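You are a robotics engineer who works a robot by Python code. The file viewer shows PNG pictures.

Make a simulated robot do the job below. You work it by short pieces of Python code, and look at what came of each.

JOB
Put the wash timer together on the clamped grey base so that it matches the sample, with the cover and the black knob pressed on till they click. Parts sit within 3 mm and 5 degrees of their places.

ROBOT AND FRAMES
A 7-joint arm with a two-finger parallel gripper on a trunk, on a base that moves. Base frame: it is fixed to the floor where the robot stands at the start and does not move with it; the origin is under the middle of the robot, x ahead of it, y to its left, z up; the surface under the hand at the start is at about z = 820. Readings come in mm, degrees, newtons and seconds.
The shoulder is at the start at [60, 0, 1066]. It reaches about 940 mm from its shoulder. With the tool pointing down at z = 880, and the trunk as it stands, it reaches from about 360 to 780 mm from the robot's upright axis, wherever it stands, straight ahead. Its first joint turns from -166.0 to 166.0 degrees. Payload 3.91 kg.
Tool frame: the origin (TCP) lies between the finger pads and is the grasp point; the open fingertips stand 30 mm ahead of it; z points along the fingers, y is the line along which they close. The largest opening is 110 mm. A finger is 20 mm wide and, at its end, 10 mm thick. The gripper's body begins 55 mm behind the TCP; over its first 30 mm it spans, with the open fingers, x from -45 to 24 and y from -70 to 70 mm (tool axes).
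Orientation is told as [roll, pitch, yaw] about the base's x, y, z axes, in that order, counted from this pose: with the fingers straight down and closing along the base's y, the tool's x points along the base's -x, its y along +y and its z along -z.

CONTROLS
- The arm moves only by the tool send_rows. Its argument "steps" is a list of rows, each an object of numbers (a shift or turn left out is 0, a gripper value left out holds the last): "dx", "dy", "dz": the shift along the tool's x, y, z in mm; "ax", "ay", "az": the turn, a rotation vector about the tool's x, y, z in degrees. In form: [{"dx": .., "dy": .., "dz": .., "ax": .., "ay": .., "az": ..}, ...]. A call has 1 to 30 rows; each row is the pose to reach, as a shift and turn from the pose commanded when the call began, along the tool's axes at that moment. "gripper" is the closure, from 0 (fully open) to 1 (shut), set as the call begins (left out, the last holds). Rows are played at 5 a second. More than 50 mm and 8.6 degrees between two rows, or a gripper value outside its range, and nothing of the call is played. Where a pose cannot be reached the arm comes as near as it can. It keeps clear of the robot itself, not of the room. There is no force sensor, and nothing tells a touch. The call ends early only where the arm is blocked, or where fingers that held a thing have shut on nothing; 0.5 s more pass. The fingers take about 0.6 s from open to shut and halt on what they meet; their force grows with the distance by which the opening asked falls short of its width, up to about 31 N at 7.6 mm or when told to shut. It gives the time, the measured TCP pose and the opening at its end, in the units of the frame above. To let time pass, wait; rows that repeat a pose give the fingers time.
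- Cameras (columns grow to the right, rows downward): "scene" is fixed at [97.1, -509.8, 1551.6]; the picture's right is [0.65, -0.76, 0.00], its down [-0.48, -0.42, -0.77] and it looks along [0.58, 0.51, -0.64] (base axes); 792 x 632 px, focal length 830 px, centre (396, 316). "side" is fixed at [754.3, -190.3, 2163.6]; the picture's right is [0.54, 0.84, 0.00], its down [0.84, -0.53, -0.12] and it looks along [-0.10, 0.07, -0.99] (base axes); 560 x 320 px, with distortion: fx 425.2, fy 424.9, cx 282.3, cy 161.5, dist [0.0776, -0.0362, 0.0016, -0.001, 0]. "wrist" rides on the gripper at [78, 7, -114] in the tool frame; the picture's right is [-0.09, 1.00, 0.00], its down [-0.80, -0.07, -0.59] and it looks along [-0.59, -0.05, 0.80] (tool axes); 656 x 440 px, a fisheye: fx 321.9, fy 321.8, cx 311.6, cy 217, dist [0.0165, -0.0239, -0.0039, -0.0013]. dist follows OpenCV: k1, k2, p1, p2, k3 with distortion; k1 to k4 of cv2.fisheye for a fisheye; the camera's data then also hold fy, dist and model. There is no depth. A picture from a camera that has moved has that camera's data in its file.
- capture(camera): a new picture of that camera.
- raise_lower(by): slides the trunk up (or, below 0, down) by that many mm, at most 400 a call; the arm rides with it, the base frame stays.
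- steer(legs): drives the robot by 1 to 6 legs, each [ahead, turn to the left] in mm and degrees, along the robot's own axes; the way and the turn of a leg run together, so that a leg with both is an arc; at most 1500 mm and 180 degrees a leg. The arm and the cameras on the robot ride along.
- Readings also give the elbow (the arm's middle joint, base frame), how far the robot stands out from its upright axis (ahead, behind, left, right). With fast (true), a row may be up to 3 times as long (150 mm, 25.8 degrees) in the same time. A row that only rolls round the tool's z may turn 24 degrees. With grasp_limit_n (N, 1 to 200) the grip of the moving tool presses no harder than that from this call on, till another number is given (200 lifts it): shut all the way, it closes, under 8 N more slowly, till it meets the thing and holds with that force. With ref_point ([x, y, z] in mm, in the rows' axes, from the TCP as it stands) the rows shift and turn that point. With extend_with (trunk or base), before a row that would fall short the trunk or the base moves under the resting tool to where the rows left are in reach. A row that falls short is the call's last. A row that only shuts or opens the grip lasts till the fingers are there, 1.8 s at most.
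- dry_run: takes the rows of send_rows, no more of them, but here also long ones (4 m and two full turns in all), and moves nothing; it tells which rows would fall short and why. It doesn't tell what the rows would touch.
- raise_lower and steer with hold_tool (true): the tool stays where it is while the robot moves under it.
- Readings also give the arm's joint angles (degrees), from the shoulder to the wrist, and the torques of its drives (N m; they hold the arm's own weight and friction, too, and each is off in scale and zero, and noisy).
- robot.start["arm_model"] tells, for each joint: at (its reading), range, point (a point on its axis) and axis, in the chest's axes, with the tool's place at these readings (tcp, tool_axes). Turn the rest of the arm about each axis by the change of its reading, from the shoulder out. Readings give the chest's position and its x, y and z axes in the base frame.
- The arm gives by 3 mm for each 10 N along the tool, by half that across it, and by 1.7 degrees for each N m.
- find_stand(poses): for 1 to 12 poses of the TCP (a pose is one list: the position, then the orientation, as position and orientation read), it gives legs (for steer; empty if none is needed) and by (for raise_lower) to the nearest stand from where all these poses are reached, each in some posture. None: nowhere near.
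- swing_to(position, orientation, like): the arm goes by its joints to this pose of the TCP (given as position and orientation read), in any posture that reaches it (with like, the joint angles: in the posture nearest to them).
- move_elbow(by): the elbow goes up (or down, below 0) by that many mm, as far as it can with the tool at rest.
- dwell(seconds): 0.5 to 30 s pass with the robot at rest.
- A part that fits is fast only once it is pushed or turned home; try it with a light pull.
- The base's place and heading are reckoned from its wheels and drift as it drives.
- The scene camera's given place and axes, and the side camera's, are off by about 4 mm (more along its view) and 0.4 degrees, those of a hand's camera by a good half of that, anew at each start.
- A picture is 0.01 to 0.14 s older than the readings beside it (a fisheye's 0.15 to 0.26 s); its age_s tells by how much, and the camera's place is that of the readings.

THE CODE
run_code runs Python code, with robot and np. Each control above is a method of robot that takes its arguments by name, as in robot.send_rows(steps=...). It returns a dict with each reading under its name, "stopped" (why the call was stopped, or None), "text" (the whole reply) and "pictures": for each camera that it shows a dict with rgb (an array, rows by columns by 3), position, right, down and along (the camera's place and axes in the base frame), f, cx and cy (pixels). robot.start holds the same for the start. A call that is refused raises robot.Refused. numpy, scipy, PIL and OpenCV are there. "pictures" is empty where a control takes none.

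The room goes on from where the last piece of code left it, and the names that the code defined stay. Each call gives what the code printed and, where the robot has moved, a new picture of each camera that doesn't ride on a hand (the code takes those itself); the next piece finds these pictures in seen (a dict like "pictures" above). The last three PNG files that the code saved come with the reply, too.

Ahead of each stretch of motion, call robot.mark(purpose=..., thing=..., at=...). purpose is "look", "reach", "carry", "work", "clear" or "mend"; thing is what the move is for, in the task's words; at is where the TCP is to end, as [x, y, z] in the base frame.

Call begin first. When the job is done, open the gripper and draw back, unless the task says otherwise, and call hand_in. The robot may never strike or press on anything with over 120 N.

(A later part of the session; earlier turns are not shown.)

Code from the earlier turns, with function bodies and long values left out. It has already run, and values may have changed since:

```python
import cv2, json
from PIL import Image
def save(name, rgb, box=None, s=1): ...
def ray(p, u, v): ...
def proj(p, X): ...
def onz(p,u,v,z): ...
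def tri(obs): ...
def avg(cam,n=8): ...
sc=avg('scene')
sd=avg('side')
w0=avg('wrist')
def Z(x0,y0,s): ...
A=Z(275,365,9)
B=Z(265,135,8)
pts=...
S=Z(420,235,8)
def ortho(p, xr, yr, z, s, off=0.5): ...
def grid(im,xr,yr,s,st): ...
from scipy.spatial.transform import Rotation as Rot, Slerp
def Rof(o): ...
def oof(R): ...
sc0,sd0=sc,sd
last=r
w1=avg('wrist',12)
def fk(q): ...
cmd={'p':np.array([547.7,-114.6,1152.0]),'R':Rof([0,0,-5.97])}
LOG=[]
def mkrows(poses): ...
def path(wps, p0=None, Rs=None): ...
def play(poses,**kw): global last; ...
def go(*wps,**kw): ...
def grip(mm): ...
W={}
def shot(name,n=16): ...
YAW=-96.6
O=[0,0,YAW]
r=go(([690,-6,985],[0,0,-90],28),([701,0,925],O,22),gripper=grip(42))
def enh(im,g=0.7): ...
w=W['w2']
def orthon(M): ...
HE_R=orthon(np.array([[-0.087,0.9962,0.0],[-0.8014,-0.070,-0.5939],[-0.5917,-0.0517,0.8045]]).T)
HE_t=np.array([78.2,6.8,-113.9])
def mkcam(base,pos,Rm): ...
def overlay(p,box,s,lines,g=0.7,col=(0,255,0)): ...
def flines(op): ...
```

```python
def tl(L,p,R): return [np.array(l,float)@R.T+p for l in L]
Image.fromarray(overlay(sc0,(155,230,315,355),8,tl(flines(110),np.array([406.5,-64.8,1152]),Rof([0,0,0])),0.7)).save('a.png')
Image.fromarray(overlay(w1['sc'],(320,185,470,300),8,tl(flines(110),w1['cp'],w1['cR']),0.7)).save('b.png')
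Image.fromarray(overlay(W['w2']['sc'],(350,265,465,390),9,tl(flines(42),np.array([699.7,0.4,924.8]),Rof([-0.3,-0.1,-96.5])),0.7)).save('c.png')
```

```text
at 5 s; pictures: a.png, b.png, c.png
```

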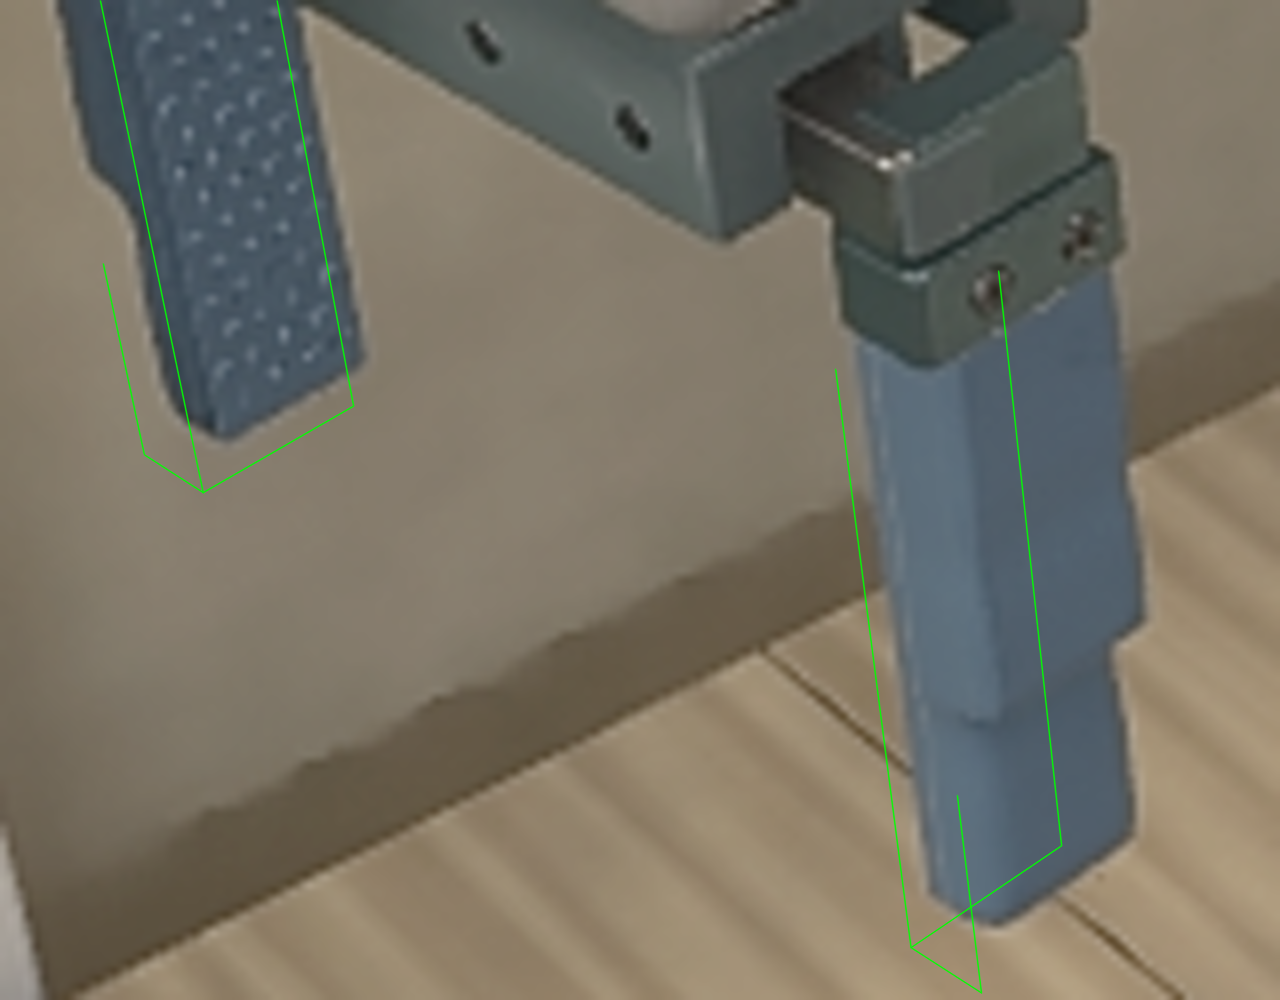

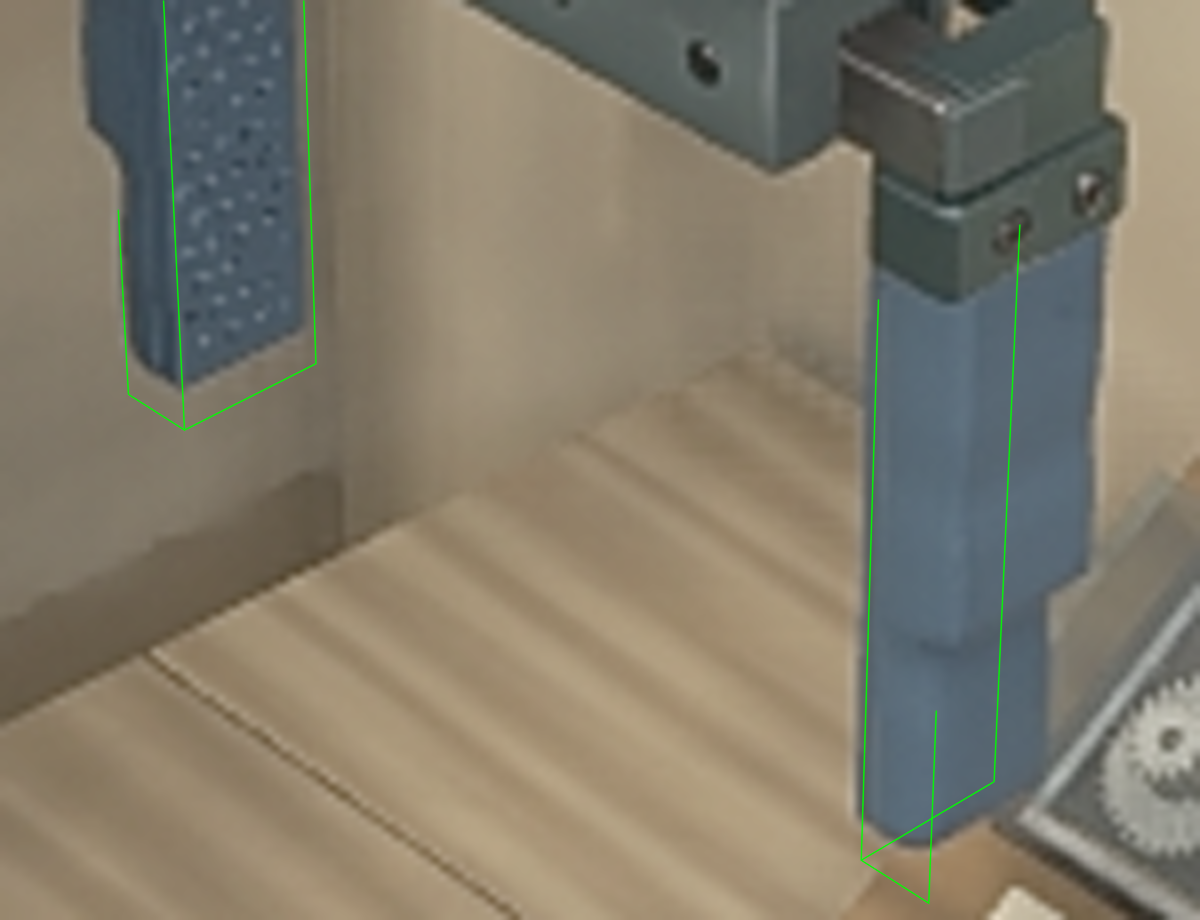

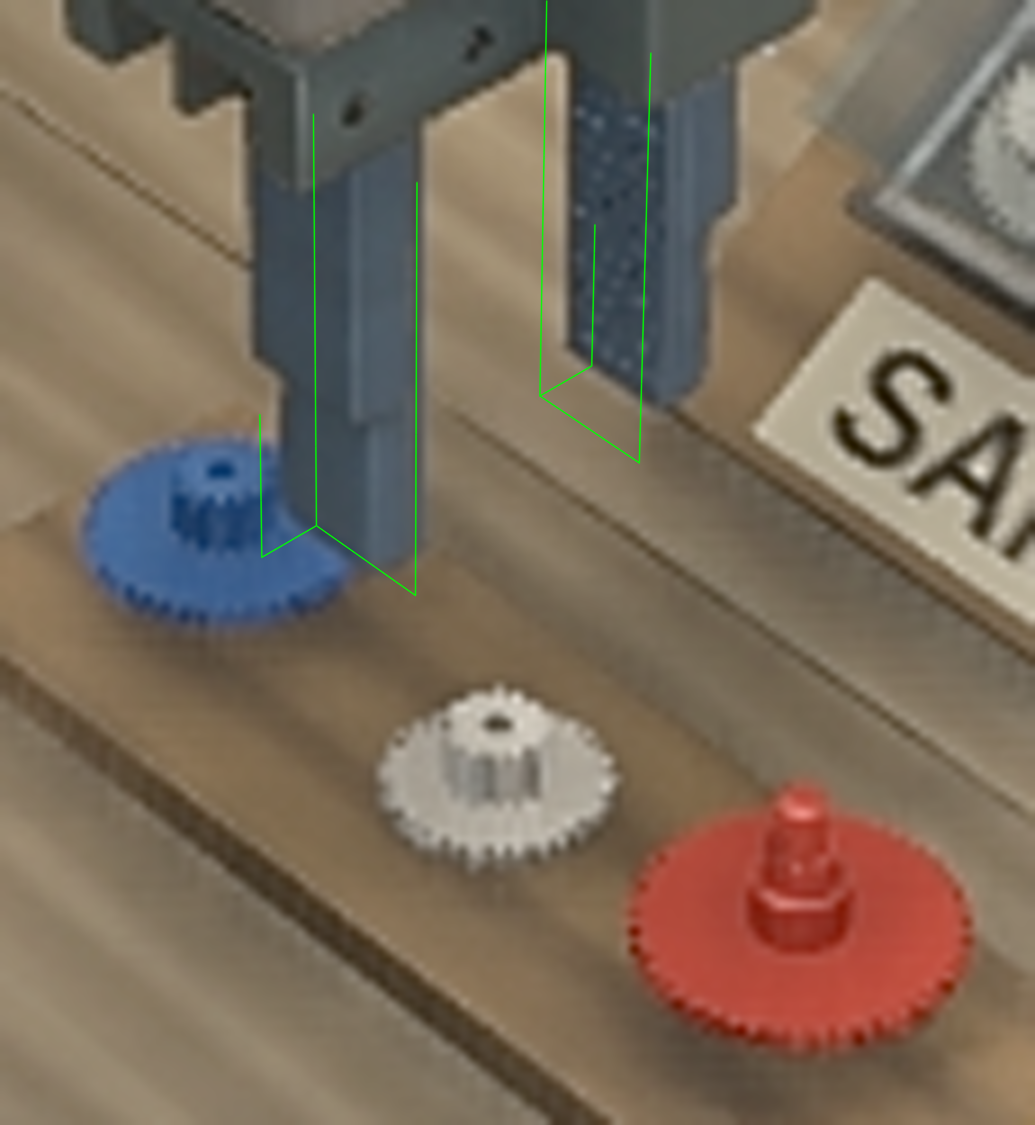

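```python
from scipy.optimize import least_squares
B1=Z(295,35,6); Ga=Z(235,0,5); Ba=Z(95,55,6); Sa=Z(440,55,6); F2=Z(0,0,2.2)
OB={ 'sc':{}, 'sd':{}, 'w0':{}, 'w1':{}, 'w2':{}}
for k,o in pts.items():
    if k in('reddisc',): continue
    for p,u,v in o:
        n='sc' if p is sc else 'sd' if p is sd else 'w0'
        OB[n][k]=(u,v)
OB['sc'].update(cL1=A(135,153),cL2=A(239,88),cL3=A(334,165),cL4=A(230,233),cR1=A(889,806),cR2=A(993,733),cR3=A(1110,831),cR4=A(1005,908),
   lab1=S(215,485),lab2=S(107,622),lab3=S(672,1009),lab4=S(785,858),sW=S(370,341),sY=S(496,334),sB=S(569,433),pb1=A(367,316),pb2=A(530,366),pb3=A(601,500),pb4=A(765,611))
OB['w1'].update(bNL=B1(866,89),bFL=B1(852,339),bFR=B1(231,344),bNR=B1(219,86),cR1=B1(252,181),cR2=B1(255,259),cR3=B1(157,262),cR4=B1(153,184),cL4=B1(844,183),cL3=B1(840,256),
   pin1=B1(753,203),pin2=B1(657,247),pin3=B1(546,208),pin4=B1(415,225),white=B1(671,743),yellow=B1(179,773),redtop=B1(447,800),lab2=B1(755,985),lab1=B1(758,1095),lab3=B1(296,1003),lab4=B1(302,1120),knob=(100+359/3.3,130+374/3.3))
OB['w2'].update(bNL=Ba(61,226),bFL=Ba(466,122),bNR=Ba(378,1108),cL1=Ba(147,79),cL2=Ba(266,44),cL3=Ba(303,208),cL4=Ba(185,239),cR1=Ba(479,1094),cR2=Ba(580,1088),
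   pin1=Ba(203,472),pin2=Ba(326,619),pin3=Ba(331,799),pin4=Ba(420,971),pb1=Ba(254,427),pb2=Ba(369,569),pb3=Ba(371,741),pb4=Ba(454,914),white=Ga(391,650),blue=Ga(354,203),
   lab1=Sa(222,152),lab2=F2(954,159),lab3=F2(918,495),lab4=Sa(57,1080),sW=Sa(460,470),sY=Sa(509,716),sB=Sa(370,921))
OB['w0'].update(cR1=B(352,201),cR2=B(347,289))
s0=Z(155,230,8);s1=Z(320,185,8);s2=Z(350,265,9);f2=Z(200,130,6);f1=Z(100,130,3.3)
FO=[('w0',1,55,s0(222,445)),('w0',-1,55,s0(368,364)),('w0',1,-55,s0(929,897)),('w1',1,55,s1(180,390)),('w1',-1,55,s1(304,328)),('w1',1,-55,s1(856,820)),('w2',1,21,s2(565,349)),('w2',-1,21,s2(660,412)),('w2',-1,-21,s2(428,551))]
FW=[(1,-21,f2(400,157)),(1,21,f2(934,110)),(1,-55,f1(343,107)),(-1,-55,f1(373,210)),(1,55,(421.2,145.5)),(-1,55,(418,178))]
w0['rp']=np.array(robot.start['position']);w0['ro']=np.array(robot.start['orientation']);W['w0']=w0
def camR(p): return orthon(np.stack([p['right'],p['down'],p['along']],1))
def toolprior(w):
    R=camR(w)@HE_R.T
    return (w['rp']+w['position']-R@HE_t)/2,R
def rv(a): return Rot.from_rotvec(np.radians(a)).as_matrix()
def BA(verbose=True):
    global LM,CAM,TOOL,HEt,HER
    wn=[n for n in OB if n in W]; names=sorted({k for n in OB for k in OB[n] if sum(k in OB[m] for m in OB)>1})
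    raw={'sc':sc0,'sd':sd0,**{n:W[n] for n in wn}}
    X0=np.array([tri([(raw[n],*OB[n][k]) for n in OB if k in OB[n]])[0] for k in names])
    pr={n:toolprior(W[n]) for n in wn}
    def unpack(x):
        het=HE_t+x[0:3]; her=HE_R@rv(x[3:6])
        cams={'sc':mkcam(sc0,sc0['position']+x[6:9],camR(sc0)@rv(x[9:12])),'sd':mkcam(sd0,sd0['position']+x[12:15],camR(sd0)@rv(x[15:18]))}; tool={}
        for i,n in enumerate(wn):
            d=x[20+6*i:26+6*i]; p=pr[n][0]+d[:3]; R=rv(d[3:])@pr[n][1]; tool[n]=(p,R); cams[n]=mkcam(W[n],p+R@het,R@her)
        return het,her,cams,tool,X0+x[20+6*len(wn):].reshape(-1,3)
    def res(x):
        het,her,cams,tool,X=unpack(x); r=[x[0:3]/2,x[3:6]/.25,x[6:9]/5,x[9:12]/.4,x[12:15]/5,x[15:18]/.4,x[18:20]/.7]
        for i,n in enumerate(wn): r.append(x[20+6*i:26+6*i]/(np.array([3,3,.5,.03,.03,.3]) if n=='w0' else np.array([.5,.5,.5,.03,.03,.03])))
        for n in OB:
            ks=[k for k in OB[n] if k in names]
            r.append(((proj(cams[n],X[[names.index(k) for k in ks]])-np.array([OB[n][k] for k in ks]))/0.35).ravel())
        fp=lambda a,y:np.array([a*(10+x[19]),y+np.sign(y)*x[18],30])
        for n,a,y,uv in FO: r.append((proj(cams['sc'],tool[n][0]+tool[n][1]@fp(a,y))[0]-uv)/0.6)
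        c=mkcam(w0,het,her)
        for a,y,uv in FW: r.append((proj(c,fp(a,y))[0]-uv)/0.7)
        for grp in (['bNL','bFL','bFR','bNR'],['cL1','cL2','cL3','cL4','cR1','cR2','cR3','cR4'],['pb1','pb2','pb3','pb4']):
            z=X[[names.index(k) for k in grp],2]; r.append((z-z.mean())/0.1)
        return np.concatenate(r)
    s=least_squares(res,np.zeros(20+6*len(wn)+X0.size),loss='soft_l1',f_scale=1.5)
    HEt,HER,CAM,TOOL,X=unpack(s.x); LM=dict(zip(names,X)); sg=np.sqrt(np.diag(np.linalg.inv(s.jac.T@s.jac)))
    if verbose:
        print('rms',np.sqrt(np.mean(s.fun**2)),'he',s.x[:6],sg[:6],'sc',s.x[6:12],'sd',s.x[12:18],'fing',s.x[18:20])
        for i,n in enumerate(wn): print(n,s.x[20+6*i:26+6*i],TOOL[n][0],oof(TOOL[n][1]))
        for j,k in enumerate(names): print(k,LM[k],sg[20+6*len(wn)+3*j:][:3],{n:round(float(np.linalg.norm(proj(CAM[n],LM[k])[0]-OB[n][k])),1) for n in OB if k in OB[n]})
BA()
```

```text
rms 0.6366131347191198 he [-0.25  0.08 -3.84 -0.07 -0.14 -0.12] [0.42 0.36 0.56 0.09 0.1  0.11] sc [ -3.39 -10.14   4.64  -0.21  -0.42   0.27] sd [ 0.44 -0.6   0.46  0.14  0.03  0.05] fing [ 1.48 -0.23]
w0 [ 1.21  2.14 -1.01  0.01 -0.   -0.02] [ 407.69  -62.99 1151.44] [-0.01  0.01 -0.11]
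w1 [-0.14  0.26  0.11 -0.    0.   -0.04] [ 547.45 -113.95 1151.82] [ 0.01 -0.01 -6.05]
w2 [ 0.13 -0.25  0.55  0.    0.01  0.05] [699.75   0.02 925.45] [ -0.12  -0.2  -96.52]
bFL [608.45  59.07 819.84] [0.59 0.6  0.83] {'sc': 0.3, 'sd': 0.3, 'w0': 0.2, 'w1': 0.5, 'w2': 0.4}
bFR [589.97 -92.05 819.84] [0.64 0.56 0.83] {'sc': 0.2, 'sd': 0.4, 'w0': 0.4, 'w1': 0.7}
bNL [545.33  66.97 819.83] [0.64 0.64 0.83] {'sc': 0.3, 'sd': 0.2, 'w0': 0.2, 'w1': 0.2, 'w2': 0.3}
bNR [526.55 -83.63 819.83] [0.63 0.59 0.83] {'sc': 0.2, 'sd': 0.6, 'w0': 0.4, 'w1': 0.7, 'w2': 0.6}
blue [708.03  60.4  853.41] [0.55 0.59 1.  ] {'sc': 0.0, 'sd': 0.2, 'w2': 0.0}
cL1 [569.91  80.08 824.23] [0.66 0.65 0.81] {'sc': 0.3, 'w2': 0.2}
cL2 [588.22  77.87 824.25] [0.64 0.63 0.81] {'sc': 0.3, 'w2': 0.2}
cL3 [585.43  56.29 824.26] [0.6  0.6  0.81] {'sc': 0.4, 'w1': 0.2, 'w2': 0.1}
cL4 [567.08  58.32 824.25] [0.61 0.61 0.81] {'sc': 0.1, 'w1': 0.1, 'w2': 0.1}
cR1 [549.71 -80.75 824.25] [0.57 0.56 0.81] {'sc': 0.2, 'w0': 0.4, 'w1': 0.2, 'w2': 0.1}
cR2 [567.89 -82.87 824.26] [0.56 0.56 0.81] {'sc': 0.3, 'w0': 0.6, 'w1': 0.5, 'w2': 0.3}
cR3 [ 565.15 -105.03  824.26] [0.63 0.61 0.81] {'sc': 0.2, 'w1': 0.3}
cR4 [ 546.94 -102.94  824.25] [0.63 0.59 0.81] {'sc': 0.1, 'w1': 0.1}
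covFL [ 712.58 -212.21  819.16] [1.24 0.89 1.7 ] {'sc': 0.0, 'sd': 0.0}
covFR [ 703.45 -346.77  821.33] [1.57 0.99 2.02] {'sc': 0.1, 'sd': 0.4}
covNL [ 653.02 -209.07  818.87] [1.31 0.93 1.86] {'sc': 0.1, 'sd': 0.5}
covNR [ 644.19 -343.61  821.74] [1.42 0.97 1.96] {'sc': 0.1, 'sd': 0.2}
covhole [ 676.43 -312.66  854.79] [1.33 0.92 1.71] {'sc': 0.0, 'sd': 0.0}
knob [ 815.01 -364.96  830.74] [1.29 1.04 1.51] {'sc': 0.4, 'sd': 0.2, 'w1': 0.9}
lab1 [812.98  21.58 847.01] [0.75 0.66 1.15] {'sc': 0.3, 'w1': 0.6, 'w2': 0.1}
lab2 [788.1   25.02 829.87] [0.67 0.63 1.15] {'sc': 0.2, 'w1': 0.7, 'w2': 0.1}
lab3 [ 771.46 -105.14  829.36] [0.63 0.66 1.01] {'sc': 0.2, 'w1': 1.0, 'w2': 0.2}
lab4 [ 796.42 -107.84  846.47] [0.7  0.69 0.99] {'sc': 0.3, 'w1': 0.9, 'w2': 0.3}
pb1 [567.09  31.39 825.67] [0.62 0.6  0.81] {'sc': 0.1, 'w2': 0.1}
pb2 [574.98   7.72 825.67] [0.59 0.58 0.81] {'sc': 0.1, 'w2': 0.1}
pb3 [563.34 -16.71 825.67] [0.59 0.58 0.81] {'sc': 0.0, 'w2': 0.0}
pb4 [562.97 -46.79 825.68] [0.59 0.59 0.81] {'sc': 0.1, 'w2': 0.1}
pin1 [566.55  30.95 839.43] [0.58 0.58 0.83] {'sc': 0.2, 'sd': 0.2, 'w0': 0.4, 'w1': 0.4, 'w2': 0.2}
pin2 [574.77   7.31 839.47] [0.55 0.55 0.83] {'sc': 0.2, 'sd': 0.2, 'w0': 0.3, 'w1': 0.3, 'w2': 0.0}
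pin3 [563.01 -17.33 839.97] [0.55 0.55 0.82] {'sc': 0.1, 'sd': 0.2, 'w0': 0.3, 'w1': 0.4, 'w2': 0.1}
pin4 [562.91 -47.06 839.78] [0.54 0.55 0.85] {'sc': 0.2, 'sd': 0.4, 'w0': 0.4, 'w1': 0.3, 'w2': 0.4}
redtop [692.89 -60.2  869.58] [0.83 0.65 1.25] {'sc': 0.1, 'sd': 0.1, 'w1': 0.2}
sB [813.35 -49.39 893.18] [0.7  0.68 0.89] {'sc': 0.1, 'w2': 0.1}
sW [823.34  -2.22 883.5 ] [0.77 0.68 0.99] {'sc': 0.2, 'w2': 0.1}
sY [826.39 -25.16 894.16] [0.75 0.68 0.91] {'sc': 0.0, 'w2': 0.0}
white [700.35   0.99 843.23] [0.52 0.54 0.89] {'sc': 0.1, 'sd': 0.1, 'w0': 0.2, 'w1': 0.1, 'w2': 0.1}
yellow [ 685.37 -122.29  847.5 ] [0.77 0.58 1.18] {'sc': 0.2, 'sd': 0.3, 'w0': 0.1, 'w1': 0.1}
at 5 s; pictures: none, as the robot has not moved
```

```python
import time
SS=8
def gprof(N,ph=0):
    ro=N/2+1; ri=N/2-1.25; a=[];r=[]
    for k in range(N):
        c=2*np.pi*k/N+np.radians(ph)
        a+=[c-1.05/ri*(0.8 if N<20 else 1),c-0.38/ro,c+0.38/ro,c+1.05/ri*(0.8 if N<20 else 1)]; r+=[ri,ro,ro,ri]
    a=np.array(a);r=np.array(r); return np.stack([r*np.cos(a),r*np.sin(a)],1)
def circ(r,n=28,c=(0,0)):
    a=np.arange(n)*2*np.pi/n; return np.stack([c[0]+r*np.cos(a),c[1]+r*np.sin(a)],1)
def rect(x0,x1,y0,y1,n=10):
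    c=np.array([(x0,y0),(x1,y0),(x1,y1),(x0,y1),(x0,y0)],float)
    return np.concatenate([np.linspace(c[i],c[i+1],n,endpoint=False) for i in range(4)])
class Canvas:
    def __init__(s,cam,box,ss=SS):
        s.cam=cam;s.box=box;s.ss=ss;s.L=np.zeros(((box[3]-box[1])*ss,(box[2]-box[0])*ss),np.uint8)
    def px(s,xy,z,T):
        X=np.c_[xy,np.full(len(xy),z)]@T[1].T+T[0]
        return np.round(((proj(s.cam,X)-s.box[:2])*s.ss-0.5)*16).astype(np.int32)
    def face(s,xy,z,T,lab): cv2.fillPoly(s.L,[s.px(xy,z,T)],lab,8,4)
    def prism(s,xy,z0,z1,T,ls,lt,xy1=None):
        a=s.px(xy,z0,T); b=s.px(xy if xy1 is None else xy1,z1,T); n=len(a)
        q=np.stack([a,np.roll(a,-1,0),np.roll(b,-1,0),b],1); qf=q.astype(float)
        d1=qf[:,2]-qf[:,0];d2=qf[:,3]-qf[:,1]; ar=d1[:,0]*d2[:,1]-d1[:,1]*d2[:,0]
        for i in np.nonzero(ar<0)[0]: cv2.fillConvexPoly(s.L,q[i],int(ls if np.isscalar(ls) else ls[i*len(ls)//n]),8,4)
        if lt is not None: cv2.fillPoly(s.L,[b],lt,8,4)
    def lut(s,v): return cv2.resize(cv2.LUT(s.L,np.pad(np.asarray(v,np.float32),(0,256-len(v)))),(s.box[2]-s.box[0],s.box[3]-s.box[1]),interpolation=cv2.INTER_AREA)
NT={'white':30,'yellow':36,'blue':42,'red':48}
def drawgear(cv,name,T,g,l0=0):
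    # origin: centre of the wheel's top face
    cv.prism(gprof(NT[name]),-g['t'],0,T,l0+1,l0+2)
    if name!='red':
        cv.prism(gprof(12,g.get('pp',0)),0,g['h'],T,l0+3,l0+4); cv.face(circ(g['rh']),g['h'],T,l0+5)
    else:
        cv.prism(circ(g['r1']),0,g['h1'],T,l0+3,l0+4); cv.prism(circ(g['r2']),g['h1'],g['h2'],T,l0+5,l0+6); cv.prism(circ(g['r3']),g['h2'],g['h3'],T,l0+7,l0+8)
def blur(a,s): return cv2.GaussianBlur(a,(0,0),s,borderType=cv2.BORDER_REPLICATE)
def pfit(views,par,free,it=6,prior=None,show=None,hp=3.0,verbose=True,sc_=6):
    # views: dict(rgb,box,sig,mask(optional),draw(par)->Canvas,w)
    par=dict(par); keys=list(free); p0=dict(par)
    for n in range(it+1):
        H=np.zeros((len(keys),)*2); gv=np.zeros(len(keys)); ims=[]; rm=[]
        for v in views:
            b=v['box']; I=v['rgb'][b[1]:b[3],b[0]:b[2]].astype(np.float32); cv=v['draw'](par)
            m=v['mask'](cv) if 'mask' in v else np.ones(I.shape[:2],bool); mf=m.astype(np.float32); den=blur(mf,hp)+1e-6
            def HP(a):
                if a.ndim==2: return (a-blur(a*mf,hp)/den)[m]
                return (a-blur(a*mf[...,None],hp)/den[...,None])[m]
            labs=np.nonzero(np.bincount(cv.L.ravel()))[0]; nl=labs.max()+1
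            Bs=[blur(cv.lut(np.arange(nl)==l),v['sig']) for l in labs]
            Am=np.stack([HP(x) for x in Bs],1); y=HP(I); A2=np.stack([x[m] for x in Bs],1)
            c=np.linalg.solve(Am.T@Am+1e-3*A2.T@A2+1e-3*np.eye(len(labs)),Am.T@y+1e-3*A2.T@I[m]+1e-3*I[m].mean(0))
            col=np.zeros((nl,3),np.float32); col[labs]=c
            def img(cv): return blur(np.stack([cv.lut(col[:,k]) for k in range(3)],-1),v['sig'])
            r=(y-Am@c); e=np.sqrt((r**2).mean(1)); rms=np.sqrt((e**2).mean()); rm.append(round(float(rms),2))
            if n==it:
                M=img(cv); D=np.full_like(I,128); D[m]=128+3*r; ims.append(np.clip(np.concatenate([I,M,D],1),0,255).astype(np.uint8)); continue
            wt=np.repeat(1/(1+(e/(3*rms))**2),3)*v.get('w',1)/(rms**2*12)
            J=np.zeros((r.size,len(keys)))
            for j,k in enumerate(keys):
                if 'keys' in v and not v['keys'](k): continue
                h=free[k]; J[:,j]=HP(img(v['draw']({**par,k:par[k]+h}))-img(v['draw']({**par,k:par[k]-h}))).ravel()/(2*h)
            H+=J.T@(J*wt[:,None]); gv+=J.T@(wt*r.ravel())
        if n==it: break
        for j,k in enumerate(keys):
            if prior and k in prior:
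                mu,sg=prior[k] if isinstance(prior[k],tuple) else (p0[k],prior[k]); H[j,j]+=1/sg**2; gv[j]+=(mu-par[k])/sg**2
        Hd=H+np.diag([1/(10*free[k])**2 for k in keys]); Cov=np.linalg.inv(Hd); d=Cov@gv
        for j,k in enumerate(keys): par[k]+=float(np.clip(d[j],-5*free[k],5*free[k]))
    if verbose and it: print('rms',rm,' '.join('%s=%.2f(%.2f,%.2f)'%(k,par[k],np.sqrt(Cov[j,j]),d[j]) for j,k in enumerate(keys)))
    if show:
        wd=max(i.shape[1] for i in ims); save(show,np.concatenate([np.pad(i,((0,0),(0,wd-i.shape[1]),(0,0))) for i in ims],0),None,min(sc_,1500/wd))
    par['rms']=rm
    return par
def boxof(cam,X,rad,h0,h1,pad=4):
    c=circ(rad,16); P=np.r_[np.c_[c,np.full(16,h0)],np.c_[c,np.zeros(16)],np.c_[c*7/rad,np.full(16,h1)]]+X
    uv=proj(cam,P); Hh,Ww=cam['rgb'].shape[:2]
    return (max(0,int(uv[:,0].min()-pad)),max(0,int(uv[:,1].min()-pad)),min(Ww,int(uv[:,0].max()+pad+1)),min(Hh,int(uv[:,1].max()+pad+1)))
def gT(p): return (np.array([p['x'],p['y'],p['z']]),rv([p.get('tx',0),p.get('ty',0),0])@rv([0,0,p['ph']]))
def gview(cam,name,p,sig,mask=None):
    box=boxof(cam,gT(p)[0],NT[name]/2+1,-3,24 if name=='red' else 10)
    def draw(p):
        cv=Canvas(cam,box); drawgear(cv,name,gT(p),p); return cv
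    v=dict(rgb=cam['rgb'],box=box,sig=sig,draw=draw)
    if mask is not None: v['mask']=lambda cv:mask[box[1]:box[3],box[0]:box[2]]
    return v
def scan(views,p,k,vals):
    e=[np.sum(np.array(pfit(views,{**p,k:float(a)},{},0)['rms'])**2) for a in vals]; p=dict(p); p[k]=float(vals[int(np.argmin(e))]); print(k,np.round(e,1)); return p
t0=time.time()
GP={}
p=dict(x=LM['white'][0],y=LM['white'][1],z=LM['white'][2]-10,ph=0,pp=0,t=3,h=10,rh=2.2)
vs=[gview(CAM['w2'],'white',p,0.9),gview(CAM['sc'],'white',p,0.4),gview(CAM['w1'],'white',p,0.9)]
p=pfit(vs,p,dict(x=.2,y=.2,z=.2,h=.2),3)
p=scan(vs[:1],p,'ph',np.arange(0,12,2.)); p=scan(vs[:1],p,'pp',np.arange(0,30,3.))
p=pfit(vs,p,dict(x=.2,y=.2,z=.2,h=.2,t=.2,rh=.2,ph=.7,pp=1.5),5,show='a.png'); GP['white']=p
for sg in (.6,.7,.8,.9,1.0,1.1,1.2): print(sg,pfit([gview(CAM['w2'],'white',p,sg),gview(CAM['sc'],'white',p,sg-.4)],p,{},0)['rms'])
print(time.time()-t0)
```

```text
rms [9.79, 15.93, 6.28] x=700.27(0.04,-0.01) y=1.00(0.04,0.01) z=834.07(0.11,0.22) h=8.86(0.14,-0.23)
ph [ 95.8  89.3  97.6 109.8 116.  111.5]
pp [89.3 90.6 91.4 92.4 92.7 92.2 91.2 89.9 89.1 88.4]
rms [8.95, 15.69, 5.95] x=700.36(0.03,-0.00) y=0.88(0.04,-0.01) z=835.05(0.12,0.10) h=7.79(0.15,-0.10) t=4.40(0.18,0.15) rh=1.96(0.05,-0.01) ph=2.73(0.18,0.05) pp=25.10(0.87,-0.06)
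0.6 [9.64, 16.11]
0.7 [9.35, 16.06]
0.8 [9.13, 15.68]
0.9 [8.95, 15.1]
1.0 [8.82, 14.74]
1.1 [8.74, 14.59]
1.2 [8.7, 14.56]
0.836986780166626
at 5 s; pictures: a.png
```

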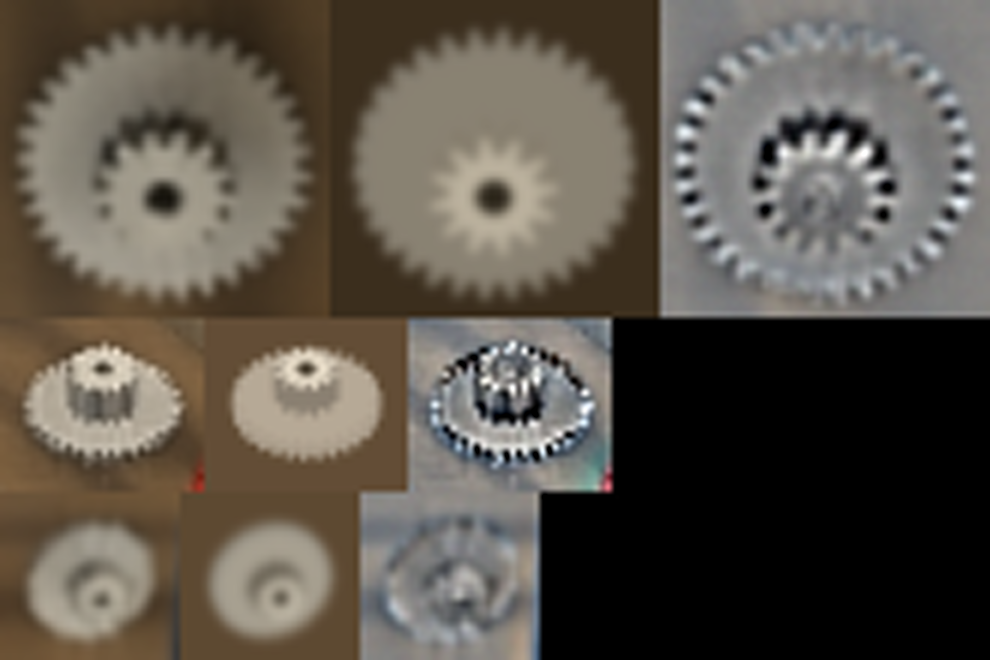

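```python
def ring(cam,X,r,n=720):
    uv=(proj(cam,np.c_[circ(r,n),np.zeros(n)]+X)-0.5).astype(np.float32)
    return cv2.remap(cam['rgb'].astype(np.float32),uv[:,0][None],uv[:,1][None],cv2.INTER_CUBIC)[0]
for nm,X,rs in (('white',LM['white']-[0,0,9],(15,15.5,16,16.5)),('blue',LM['blue']-[0,0,9],(20.5,21,21.5,22)),('red',np.array([692.9,-60.4,849.3]),(23.5,24,24.5)),('bp',LM['blue'],(6,7,7.5,8)),('wp',LM['white'],(6,7,7.5,8))):
    for r_ in rs:
        F=np.abs(np.fft.rfft(ring(CAM['w2'],X,r_),axis=0)).sum(1)/360; F[:9]=0; o=np.argsort(-F)[:3]; print(nm,r_,o,F[o])
ims=[]
for X in (LM['white']-[0,0,9],LM['blue']-[0,0,9],LM['white'],LM['blue']):
    ims.append(enh(ortho(CAM['w2'],(X[0]-25,X[0]+25),(X[1]-25,X[1]+25),X[2],12))[:600,:600])
save('a.png',np.concatenate([np.concatenate(ims[:2],1),np.concatenate(ims[2:],1)],0))
```

```text
white 15 [32 31 33] [36.49 18.12  5.66]
white 15.5 [32 31 33] [54.21 20.49 12.46]
white 16 [32 33 31] [60.72 16.98 16.52]
white 16.5 [32 33 31] [51.59 17.81  8.15]
blue 20.5 [40 41 39] [19.11  8.02  5.18]
blue 21 [40 41 39] [9.31 3.9  2.89]
blue 21.5 [40 14 11] [3.31 2.2  1.91]
blue 22 [11 14 19] [2.19 2.02 1.19]
red 23.5 [47 46 48] [15.29 13.68  9.59]
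red 24 [47 46 48] [13.25 11.26  9.57]
red 24.5 [47 46 48] [8.4  7.14 6.86]
bp 6 [14 13 16] [20.17 10.83  3.39]
bp 7 [14 13 16] [28.27 19.1   8.74]
bp 7.5 [14 13 16] [16.38 13.04  7.34]
bp 8 [13 14 15] [5.16 5.14 3.9 ]
wp 6 [14 13 11] [30.13 20.38  6.79]
wp 7 [14 13  9] [57.96 43.69 11.78]
wp 7.5 [14 13 15] [48.11 36.57 15.7 ]
wp 8 [14 13 15] [27.28 17.05 13.47]
at 5 s; pictures: a.png
```

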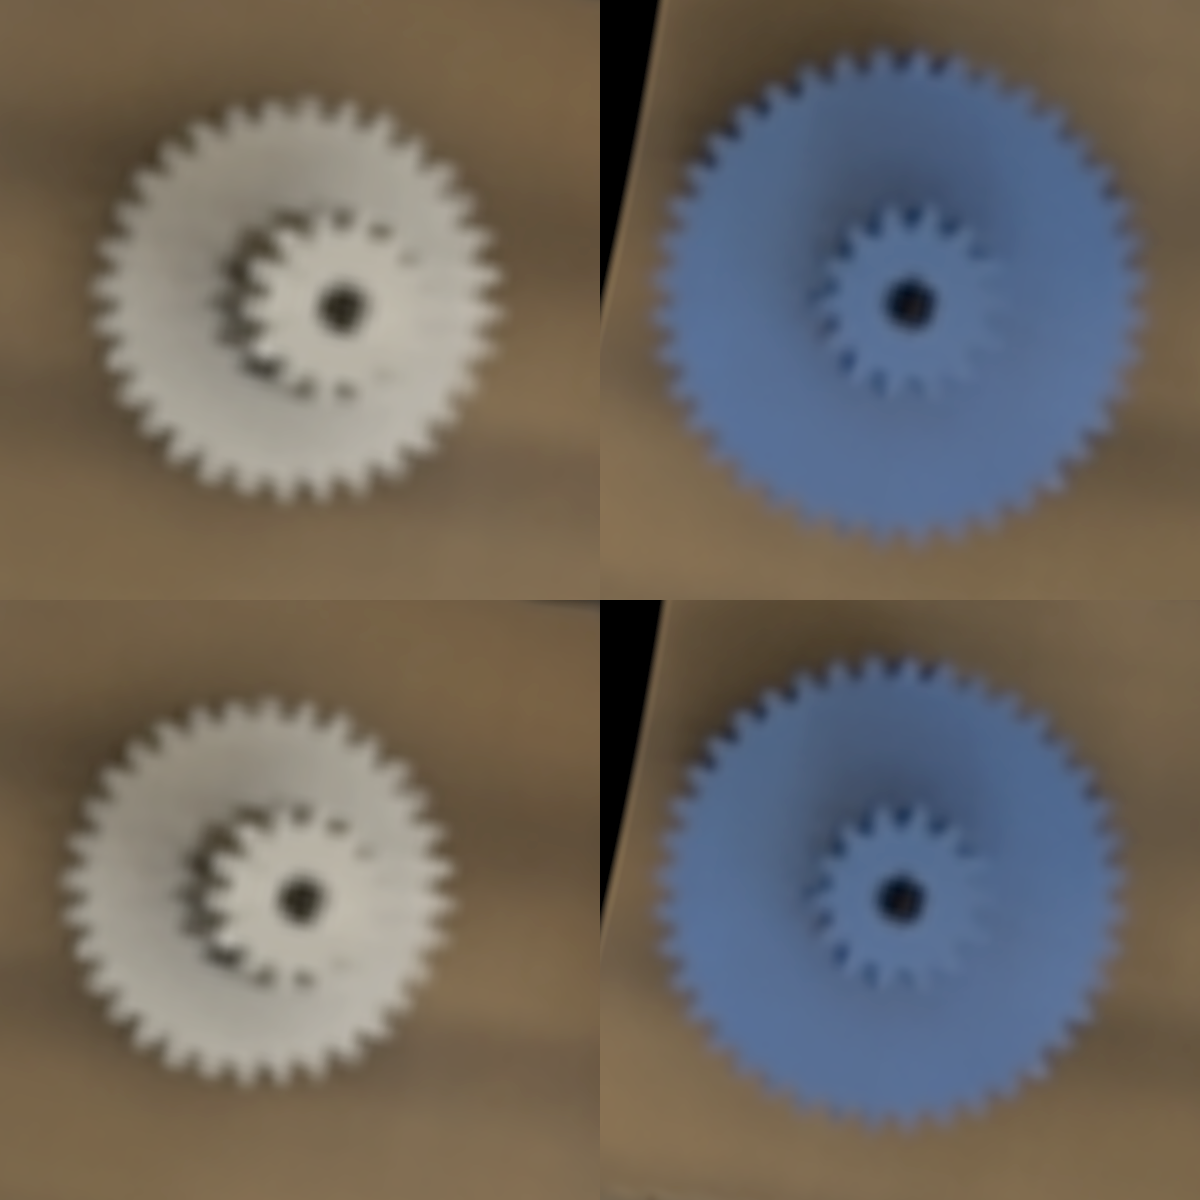

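```python
NT={'white':32,'yellow':36,'blue':40,'red':46}
SH=dict(ao=1.0,ai=1.25,wt=0.38,wr=1.05)
def gprof(N,ph=0,g=SH):
    ro=N/2+g['ao']; ri=N/2-g['ai']; c=2*np.pi*np.arange(N)/N+np.radians(ph); k=g['wr']/ri*(0.85 if N<20 else 1)
    a=np.stack([c-k,c-g['wt']/ro,c+g['wt']/ro,c+k],1).ravel(); r=np.tile([ri,ro,ro,ri],N)
    return np.stack([r*np.cos(a),r*np.sin(a)],1)
def drawgear(cv,name,T,g,l0=0):
    g={**SH,**g}; N=NT[name]
    cv.prism(gprof(N,0,g),-g['t'],0,T,np.tile([1,9,10,11],N)+l0,l0+2)
    if name!='red':
        cv.prism(gprof(14,g.get('pp',0),g),0,g['h'],T,np.tile([3,6,7,8],14)+l0,l0+4); cv.face(circ(g['rh']),g['h'],T,l0+5)
    else:
        cv.prism(circ(g['r1']),0,g['h1'],T,l0+3,l0+4); cv.prism(circ(g['r2']),g['h1'],g['h2'],T,l0+5,l0+6); cv.prism(circ(g['r3']),g['h2'],g['h3'],T,l0+7,l0+8)
p=dict(x=LM['white'][0],y=LM['white'][1],z=LM['white'][2]-9,ph=0,pp=0,t=3,h=9,rh=2.2,**SH)
vs=[gview(CAM['w2'],'white',p,0.8),gview(CAM['sc'],'white',p,0.35),gview(CAM['w1'],'white',p,0.8)]
p=scan(vs[:1],p,'ph',np.arange(0,11.25,1.5)); p=scan(vs[:1],p,'pp',np.arange(0,25.7,3.))
p=pfit(vs,p,dict(x=.2,y=.2,z=.2,h=.2,t=.2,rh=.2,ph=.7,pp=1.5,ao=.15,ai=.15,wt=.1,wr=.1),10,show='a.png'); GP['white']=p
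for sg in (.6,.7,.8,.9,1.0,1.1): print(sg,pfit([gview(CAM['w2'],'white',p,sg),gview(CAM['sc'],'white',p,sg-.4)],p,{},0)['rms'])
p=dict(GP['white'],x=LM['blue'][0],y=LM['blue'][1],z=LM['blue'][2]-9)
vs=[gview(CAM['w2'],'blue',p,0.8),gview(CAM['sc'],'blue',p,0.35)]
p=scan(vs[:1],p,'ph',np.arange(0,9,1.5)); p=scan(vs[:1],p,'pp',np.arange(0,25.7,3.))
p=pfit(vs,p,dict(x=.2,y=.2,z=.2,h=.2,t=.2,rh=.2,ph=.7,pp=1.5,ao=.15,ai=.15,wt=.1,wr=.1),10,show='b.png'); GP['blue']=p
p=dict(GP['blue'],x=692.9,y=-60.4,z=849,r1=7,h1=7,r2=5,h2=13,r3=3.5,h3=21)
vs=[gview(CAM['w2'],'red',p,0.8),gview(CAM['sc'],'red',p,0.35),gview(CAM['w1'],'red',p,0.8)]
p=pfit(vs,p,dict(x=.2,y=.2,z=.2),3)
p=scan(vs[:1],p,'ph',np.arange(0,7.8,1.))
p=pfit(vs,p,dict(x=.2,y=.2,z=.2,t=.2,ph=.7,ao=.15,r1=.2,h1=.3,r2=.2,h2=.3,r3=.2,h3=.3),12,show='c.png'); GP['red']=p
p=dict(GP['white'],x=LM['yellow'][0],y=LM['yellow'][1],z=LM['yellow'][2]-9)
vs=[gview(CAM['sc'],'yellow',p,0.35),gview(CAM['w1'],'yellow',p,0.8),gview(CAM['w0'],'yellow',p,0.8)]
p=scan(vs[:1],p,'ph',np.arange(0,10,1.5)); p=scan(vs[:1],p,'pp',np.arange(0,25.7,3.))
p=pfit(vs,p,dict(x=.2,y=.2,z=.2,h=.2,t=.2,ph=.7,pp=1.5,ao=.15),10); GP['yellow']=p
```

```text
ph [ 99.2 110.2 102.   78.9  53.7  42.   48.3  63.7]
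pp [42.  28.6 22.8 29.8 42.5 52.3 55.2 54.6 47.7]
rms [3.55, 8.6, 5.15] x=700.36(0.01,-0.00) y=0.81(0.01,-0.00) z=833.07(0.04,-0.01) h=9.83(0.05,0.01) t=0.80(0.08,0.01) rh=1.92(0.02,-0.01) ph=7.33(0.05,0.01) pp=6.14(0.18,-0.02) ao=0.78(0.02,-0.01) ai=0.99(0.03,-0.01) wt=0.45(0.03,0.01) wr=0.99(0.03,-0.02)
0.6 [4.07, 8.64]
0.7 [3.66, 8.65]
0.8 [3.57, 8.8]
0.9 [3.76, 9.48]
1.0 [4.14, 10.46]
1.1 [4.64, 11.3]
ph [20.5 17.  10.   6.8  9.7 15.5]
pp [8.7 8.1 6.8 5.9 6.5 8.  9.  9.2 8.9]
rms [2.2, 7.9] x=708.13(0.01,0.00) y=60.37(0.01,-0.00) z=843.08(0.07,-0.07) h=10.08(0.11,0.06) t=1.07(0.11,0.07) rh=1.97(0.02,-0.00) ph=4.37(0.04,-0.01) pp=9.62(0.18,0.00) ao=0.67(0.03,0.00) ai=0.91(0.02,-0.02) wt=0.48(0.03,0.01) wr=0.97(0.03,-0.01)
rms [4.5, 10.23, 4.15] x=692.61(0.03,-0.06) y=-60.64(0.04,-0.05) z=848.79(0.05,-0.03)
ph [21.3 21.7 21.7 20.7 20.4 20.5 21.  21.1]
rms [4.23, 9.97, 4.15] x=692.42(0.03,-0.00) y=-60.84(0.04,-0.01) z=848.17(0.06,-0.01) t=1.37(0.07,0.02) ph=4.34(0.11,0.04) ao=0.82(0.05,0.00) r1=6.87(0.05,-0.00) h1=8.01(0.15,0.03) r2=4.83(0.09,-0.00) h2=13.62(0.20,-0.03) r3=3.16(0.08,-0.02) h3=22.18(0.18,-0.02)
ph [223.8 225.9 219.3 209.4 204.8 216.7 222.6]
pp [204.5 204.5 205.1 200.5 199.1 200.8 201.9 203.3 203.1]
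rms [9.61, 4.71, 5.36] x=685.28(0.07,-0.03) y=-122.49(0.05,-0.01) z=837.60(0.10,0.04) h=9.68(0.11,0.01) t=0.51(0.06,0.02) ph=5.73(0.19,-0.06) pp=7.53(0.65,0.25) ao=0.67(0.04,0.02)
at 5 s; pictures: a.png, b.png, c.png
```

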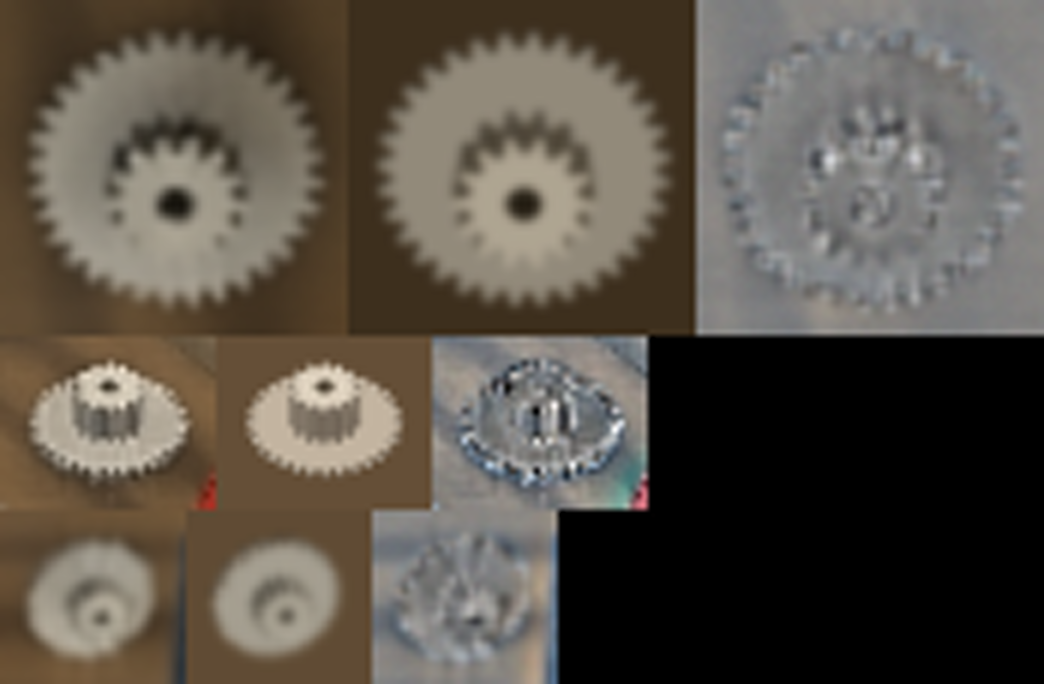

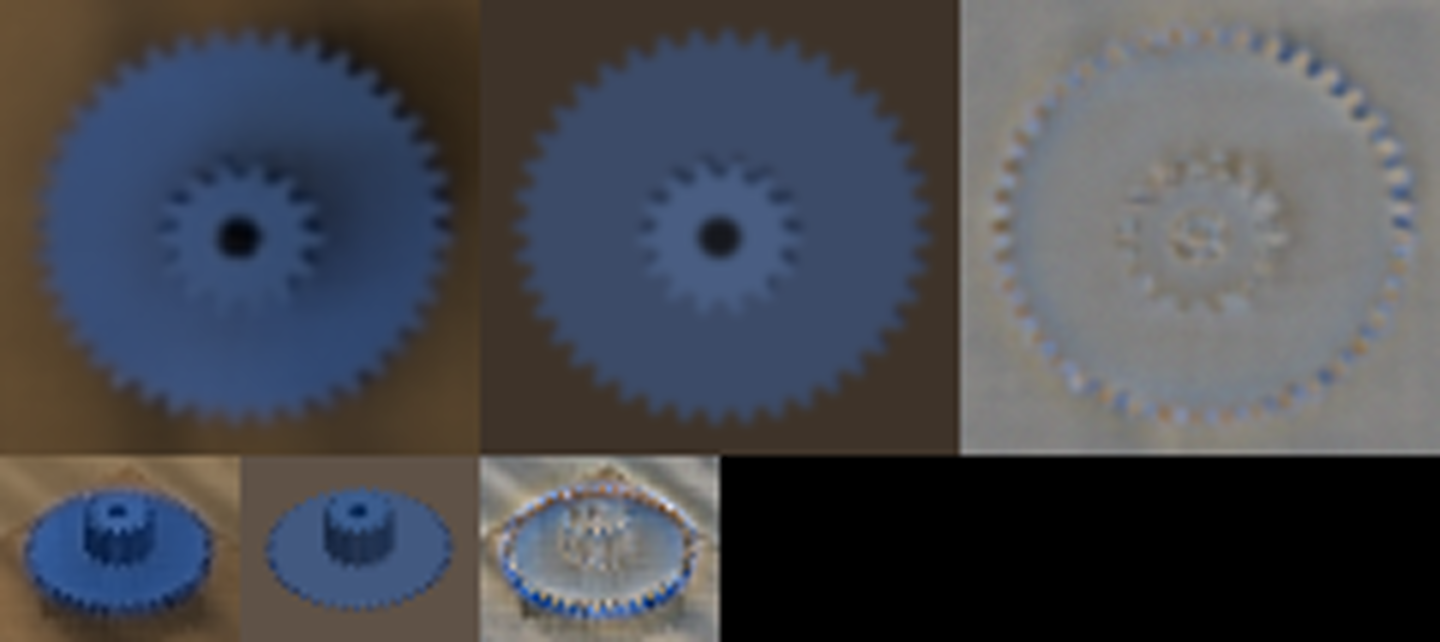

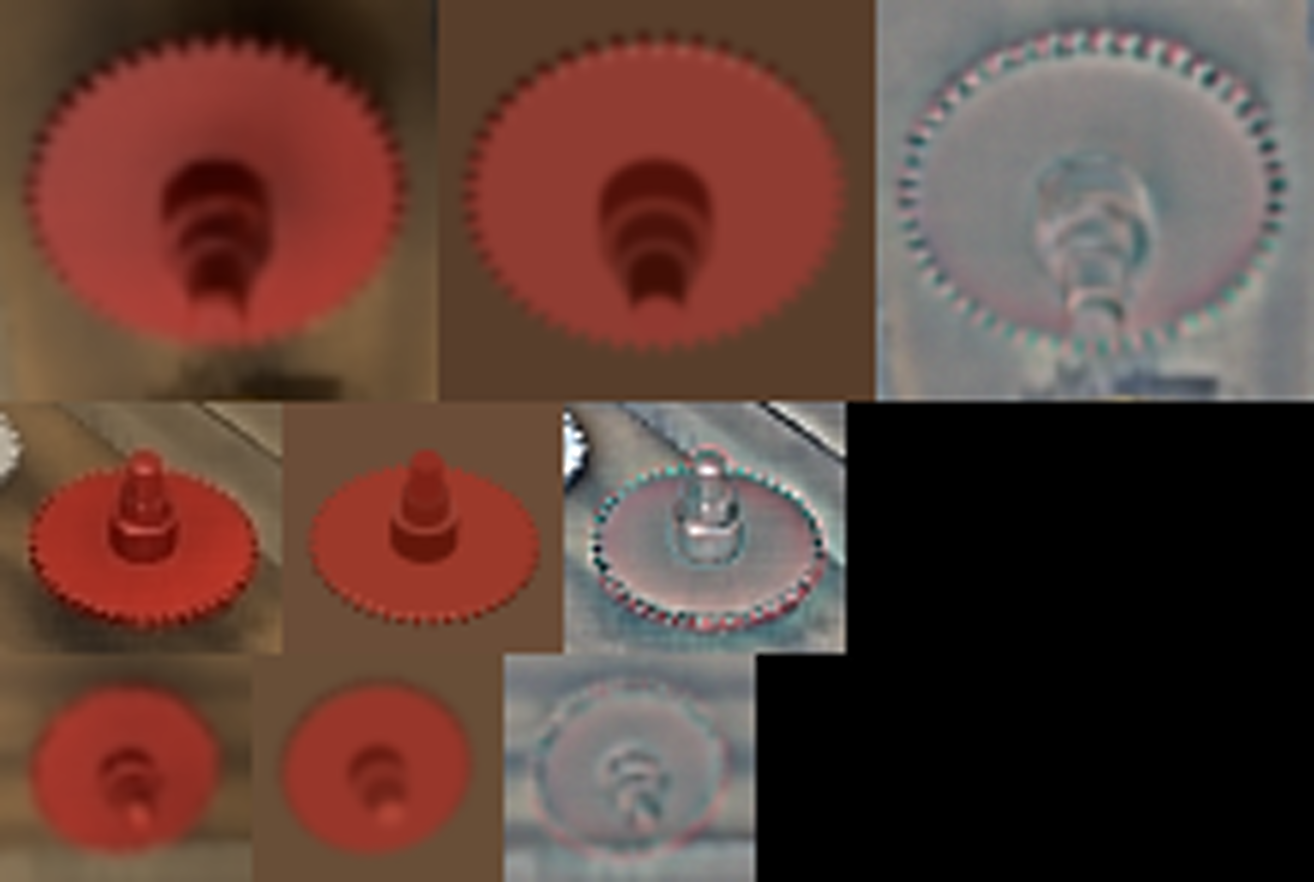

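```python
w=shot('w2b')
print(w['position'],W['w2']['position'],oof(toolprior(w)[1]),oof(toolprior(W['w2'])[1]))
g=lambda im:cv2.cvtColor(im,cv2.COLOR_RGB2GRAY).astype(np.float32)
print(cv2.phaseCorrelate(g(w['rgb'][0:145,250:380]),g(W['w2']['rgb'][0:145,250:380])))
def fkb(r):
    p,R=fk(r['joint angles']); Rc=rv([0,0,-5.97]); return Rc@p+[149.05,-8.0,1066.0],oof(Rc@R)
print(fkb(last))
for N in (45,46,47,48):
    NT['red']=N; p=dict(GP['red'],t=3,ao=23.8-N/2,ai=N/2-22); vs=[gview(CAM['w2'],'red',p,0.8)]; print(N); scan(vs,p,'ph',np.arange(0,7.8,1.))
NT['red']=46
```

```text
w2b cam-derived tcp [699.8    0.14 924.37]
[ 716.    77.  1038.2] [ 716.    77.  1038.2] [ -0.11  -0.2  -96.57] [ -0.11  -0.2  -96.57]
((0.4885432376326406, 0.02843945269242454), 1.0023183605994708)
(array([700.63,   0.51, 924.83]), array([ -0.32,  -0.11, -96.54]))
45
ph [18.3 17.3 16.6 17.  18.  18.7 19.2 19.3]
46
ph [16.9 18.7 19.2 18.7 18.3 17.7 16.2 15.8]
47
ph [17.1 16.3 17.1 18.1 18.6 18.7 18.7 17.8]
48
ph [18.1 17.8 17.5 17.1 17.1 17.6 18.1 18.1]
at 5 s; pictures: none, as the robot has not moved
```

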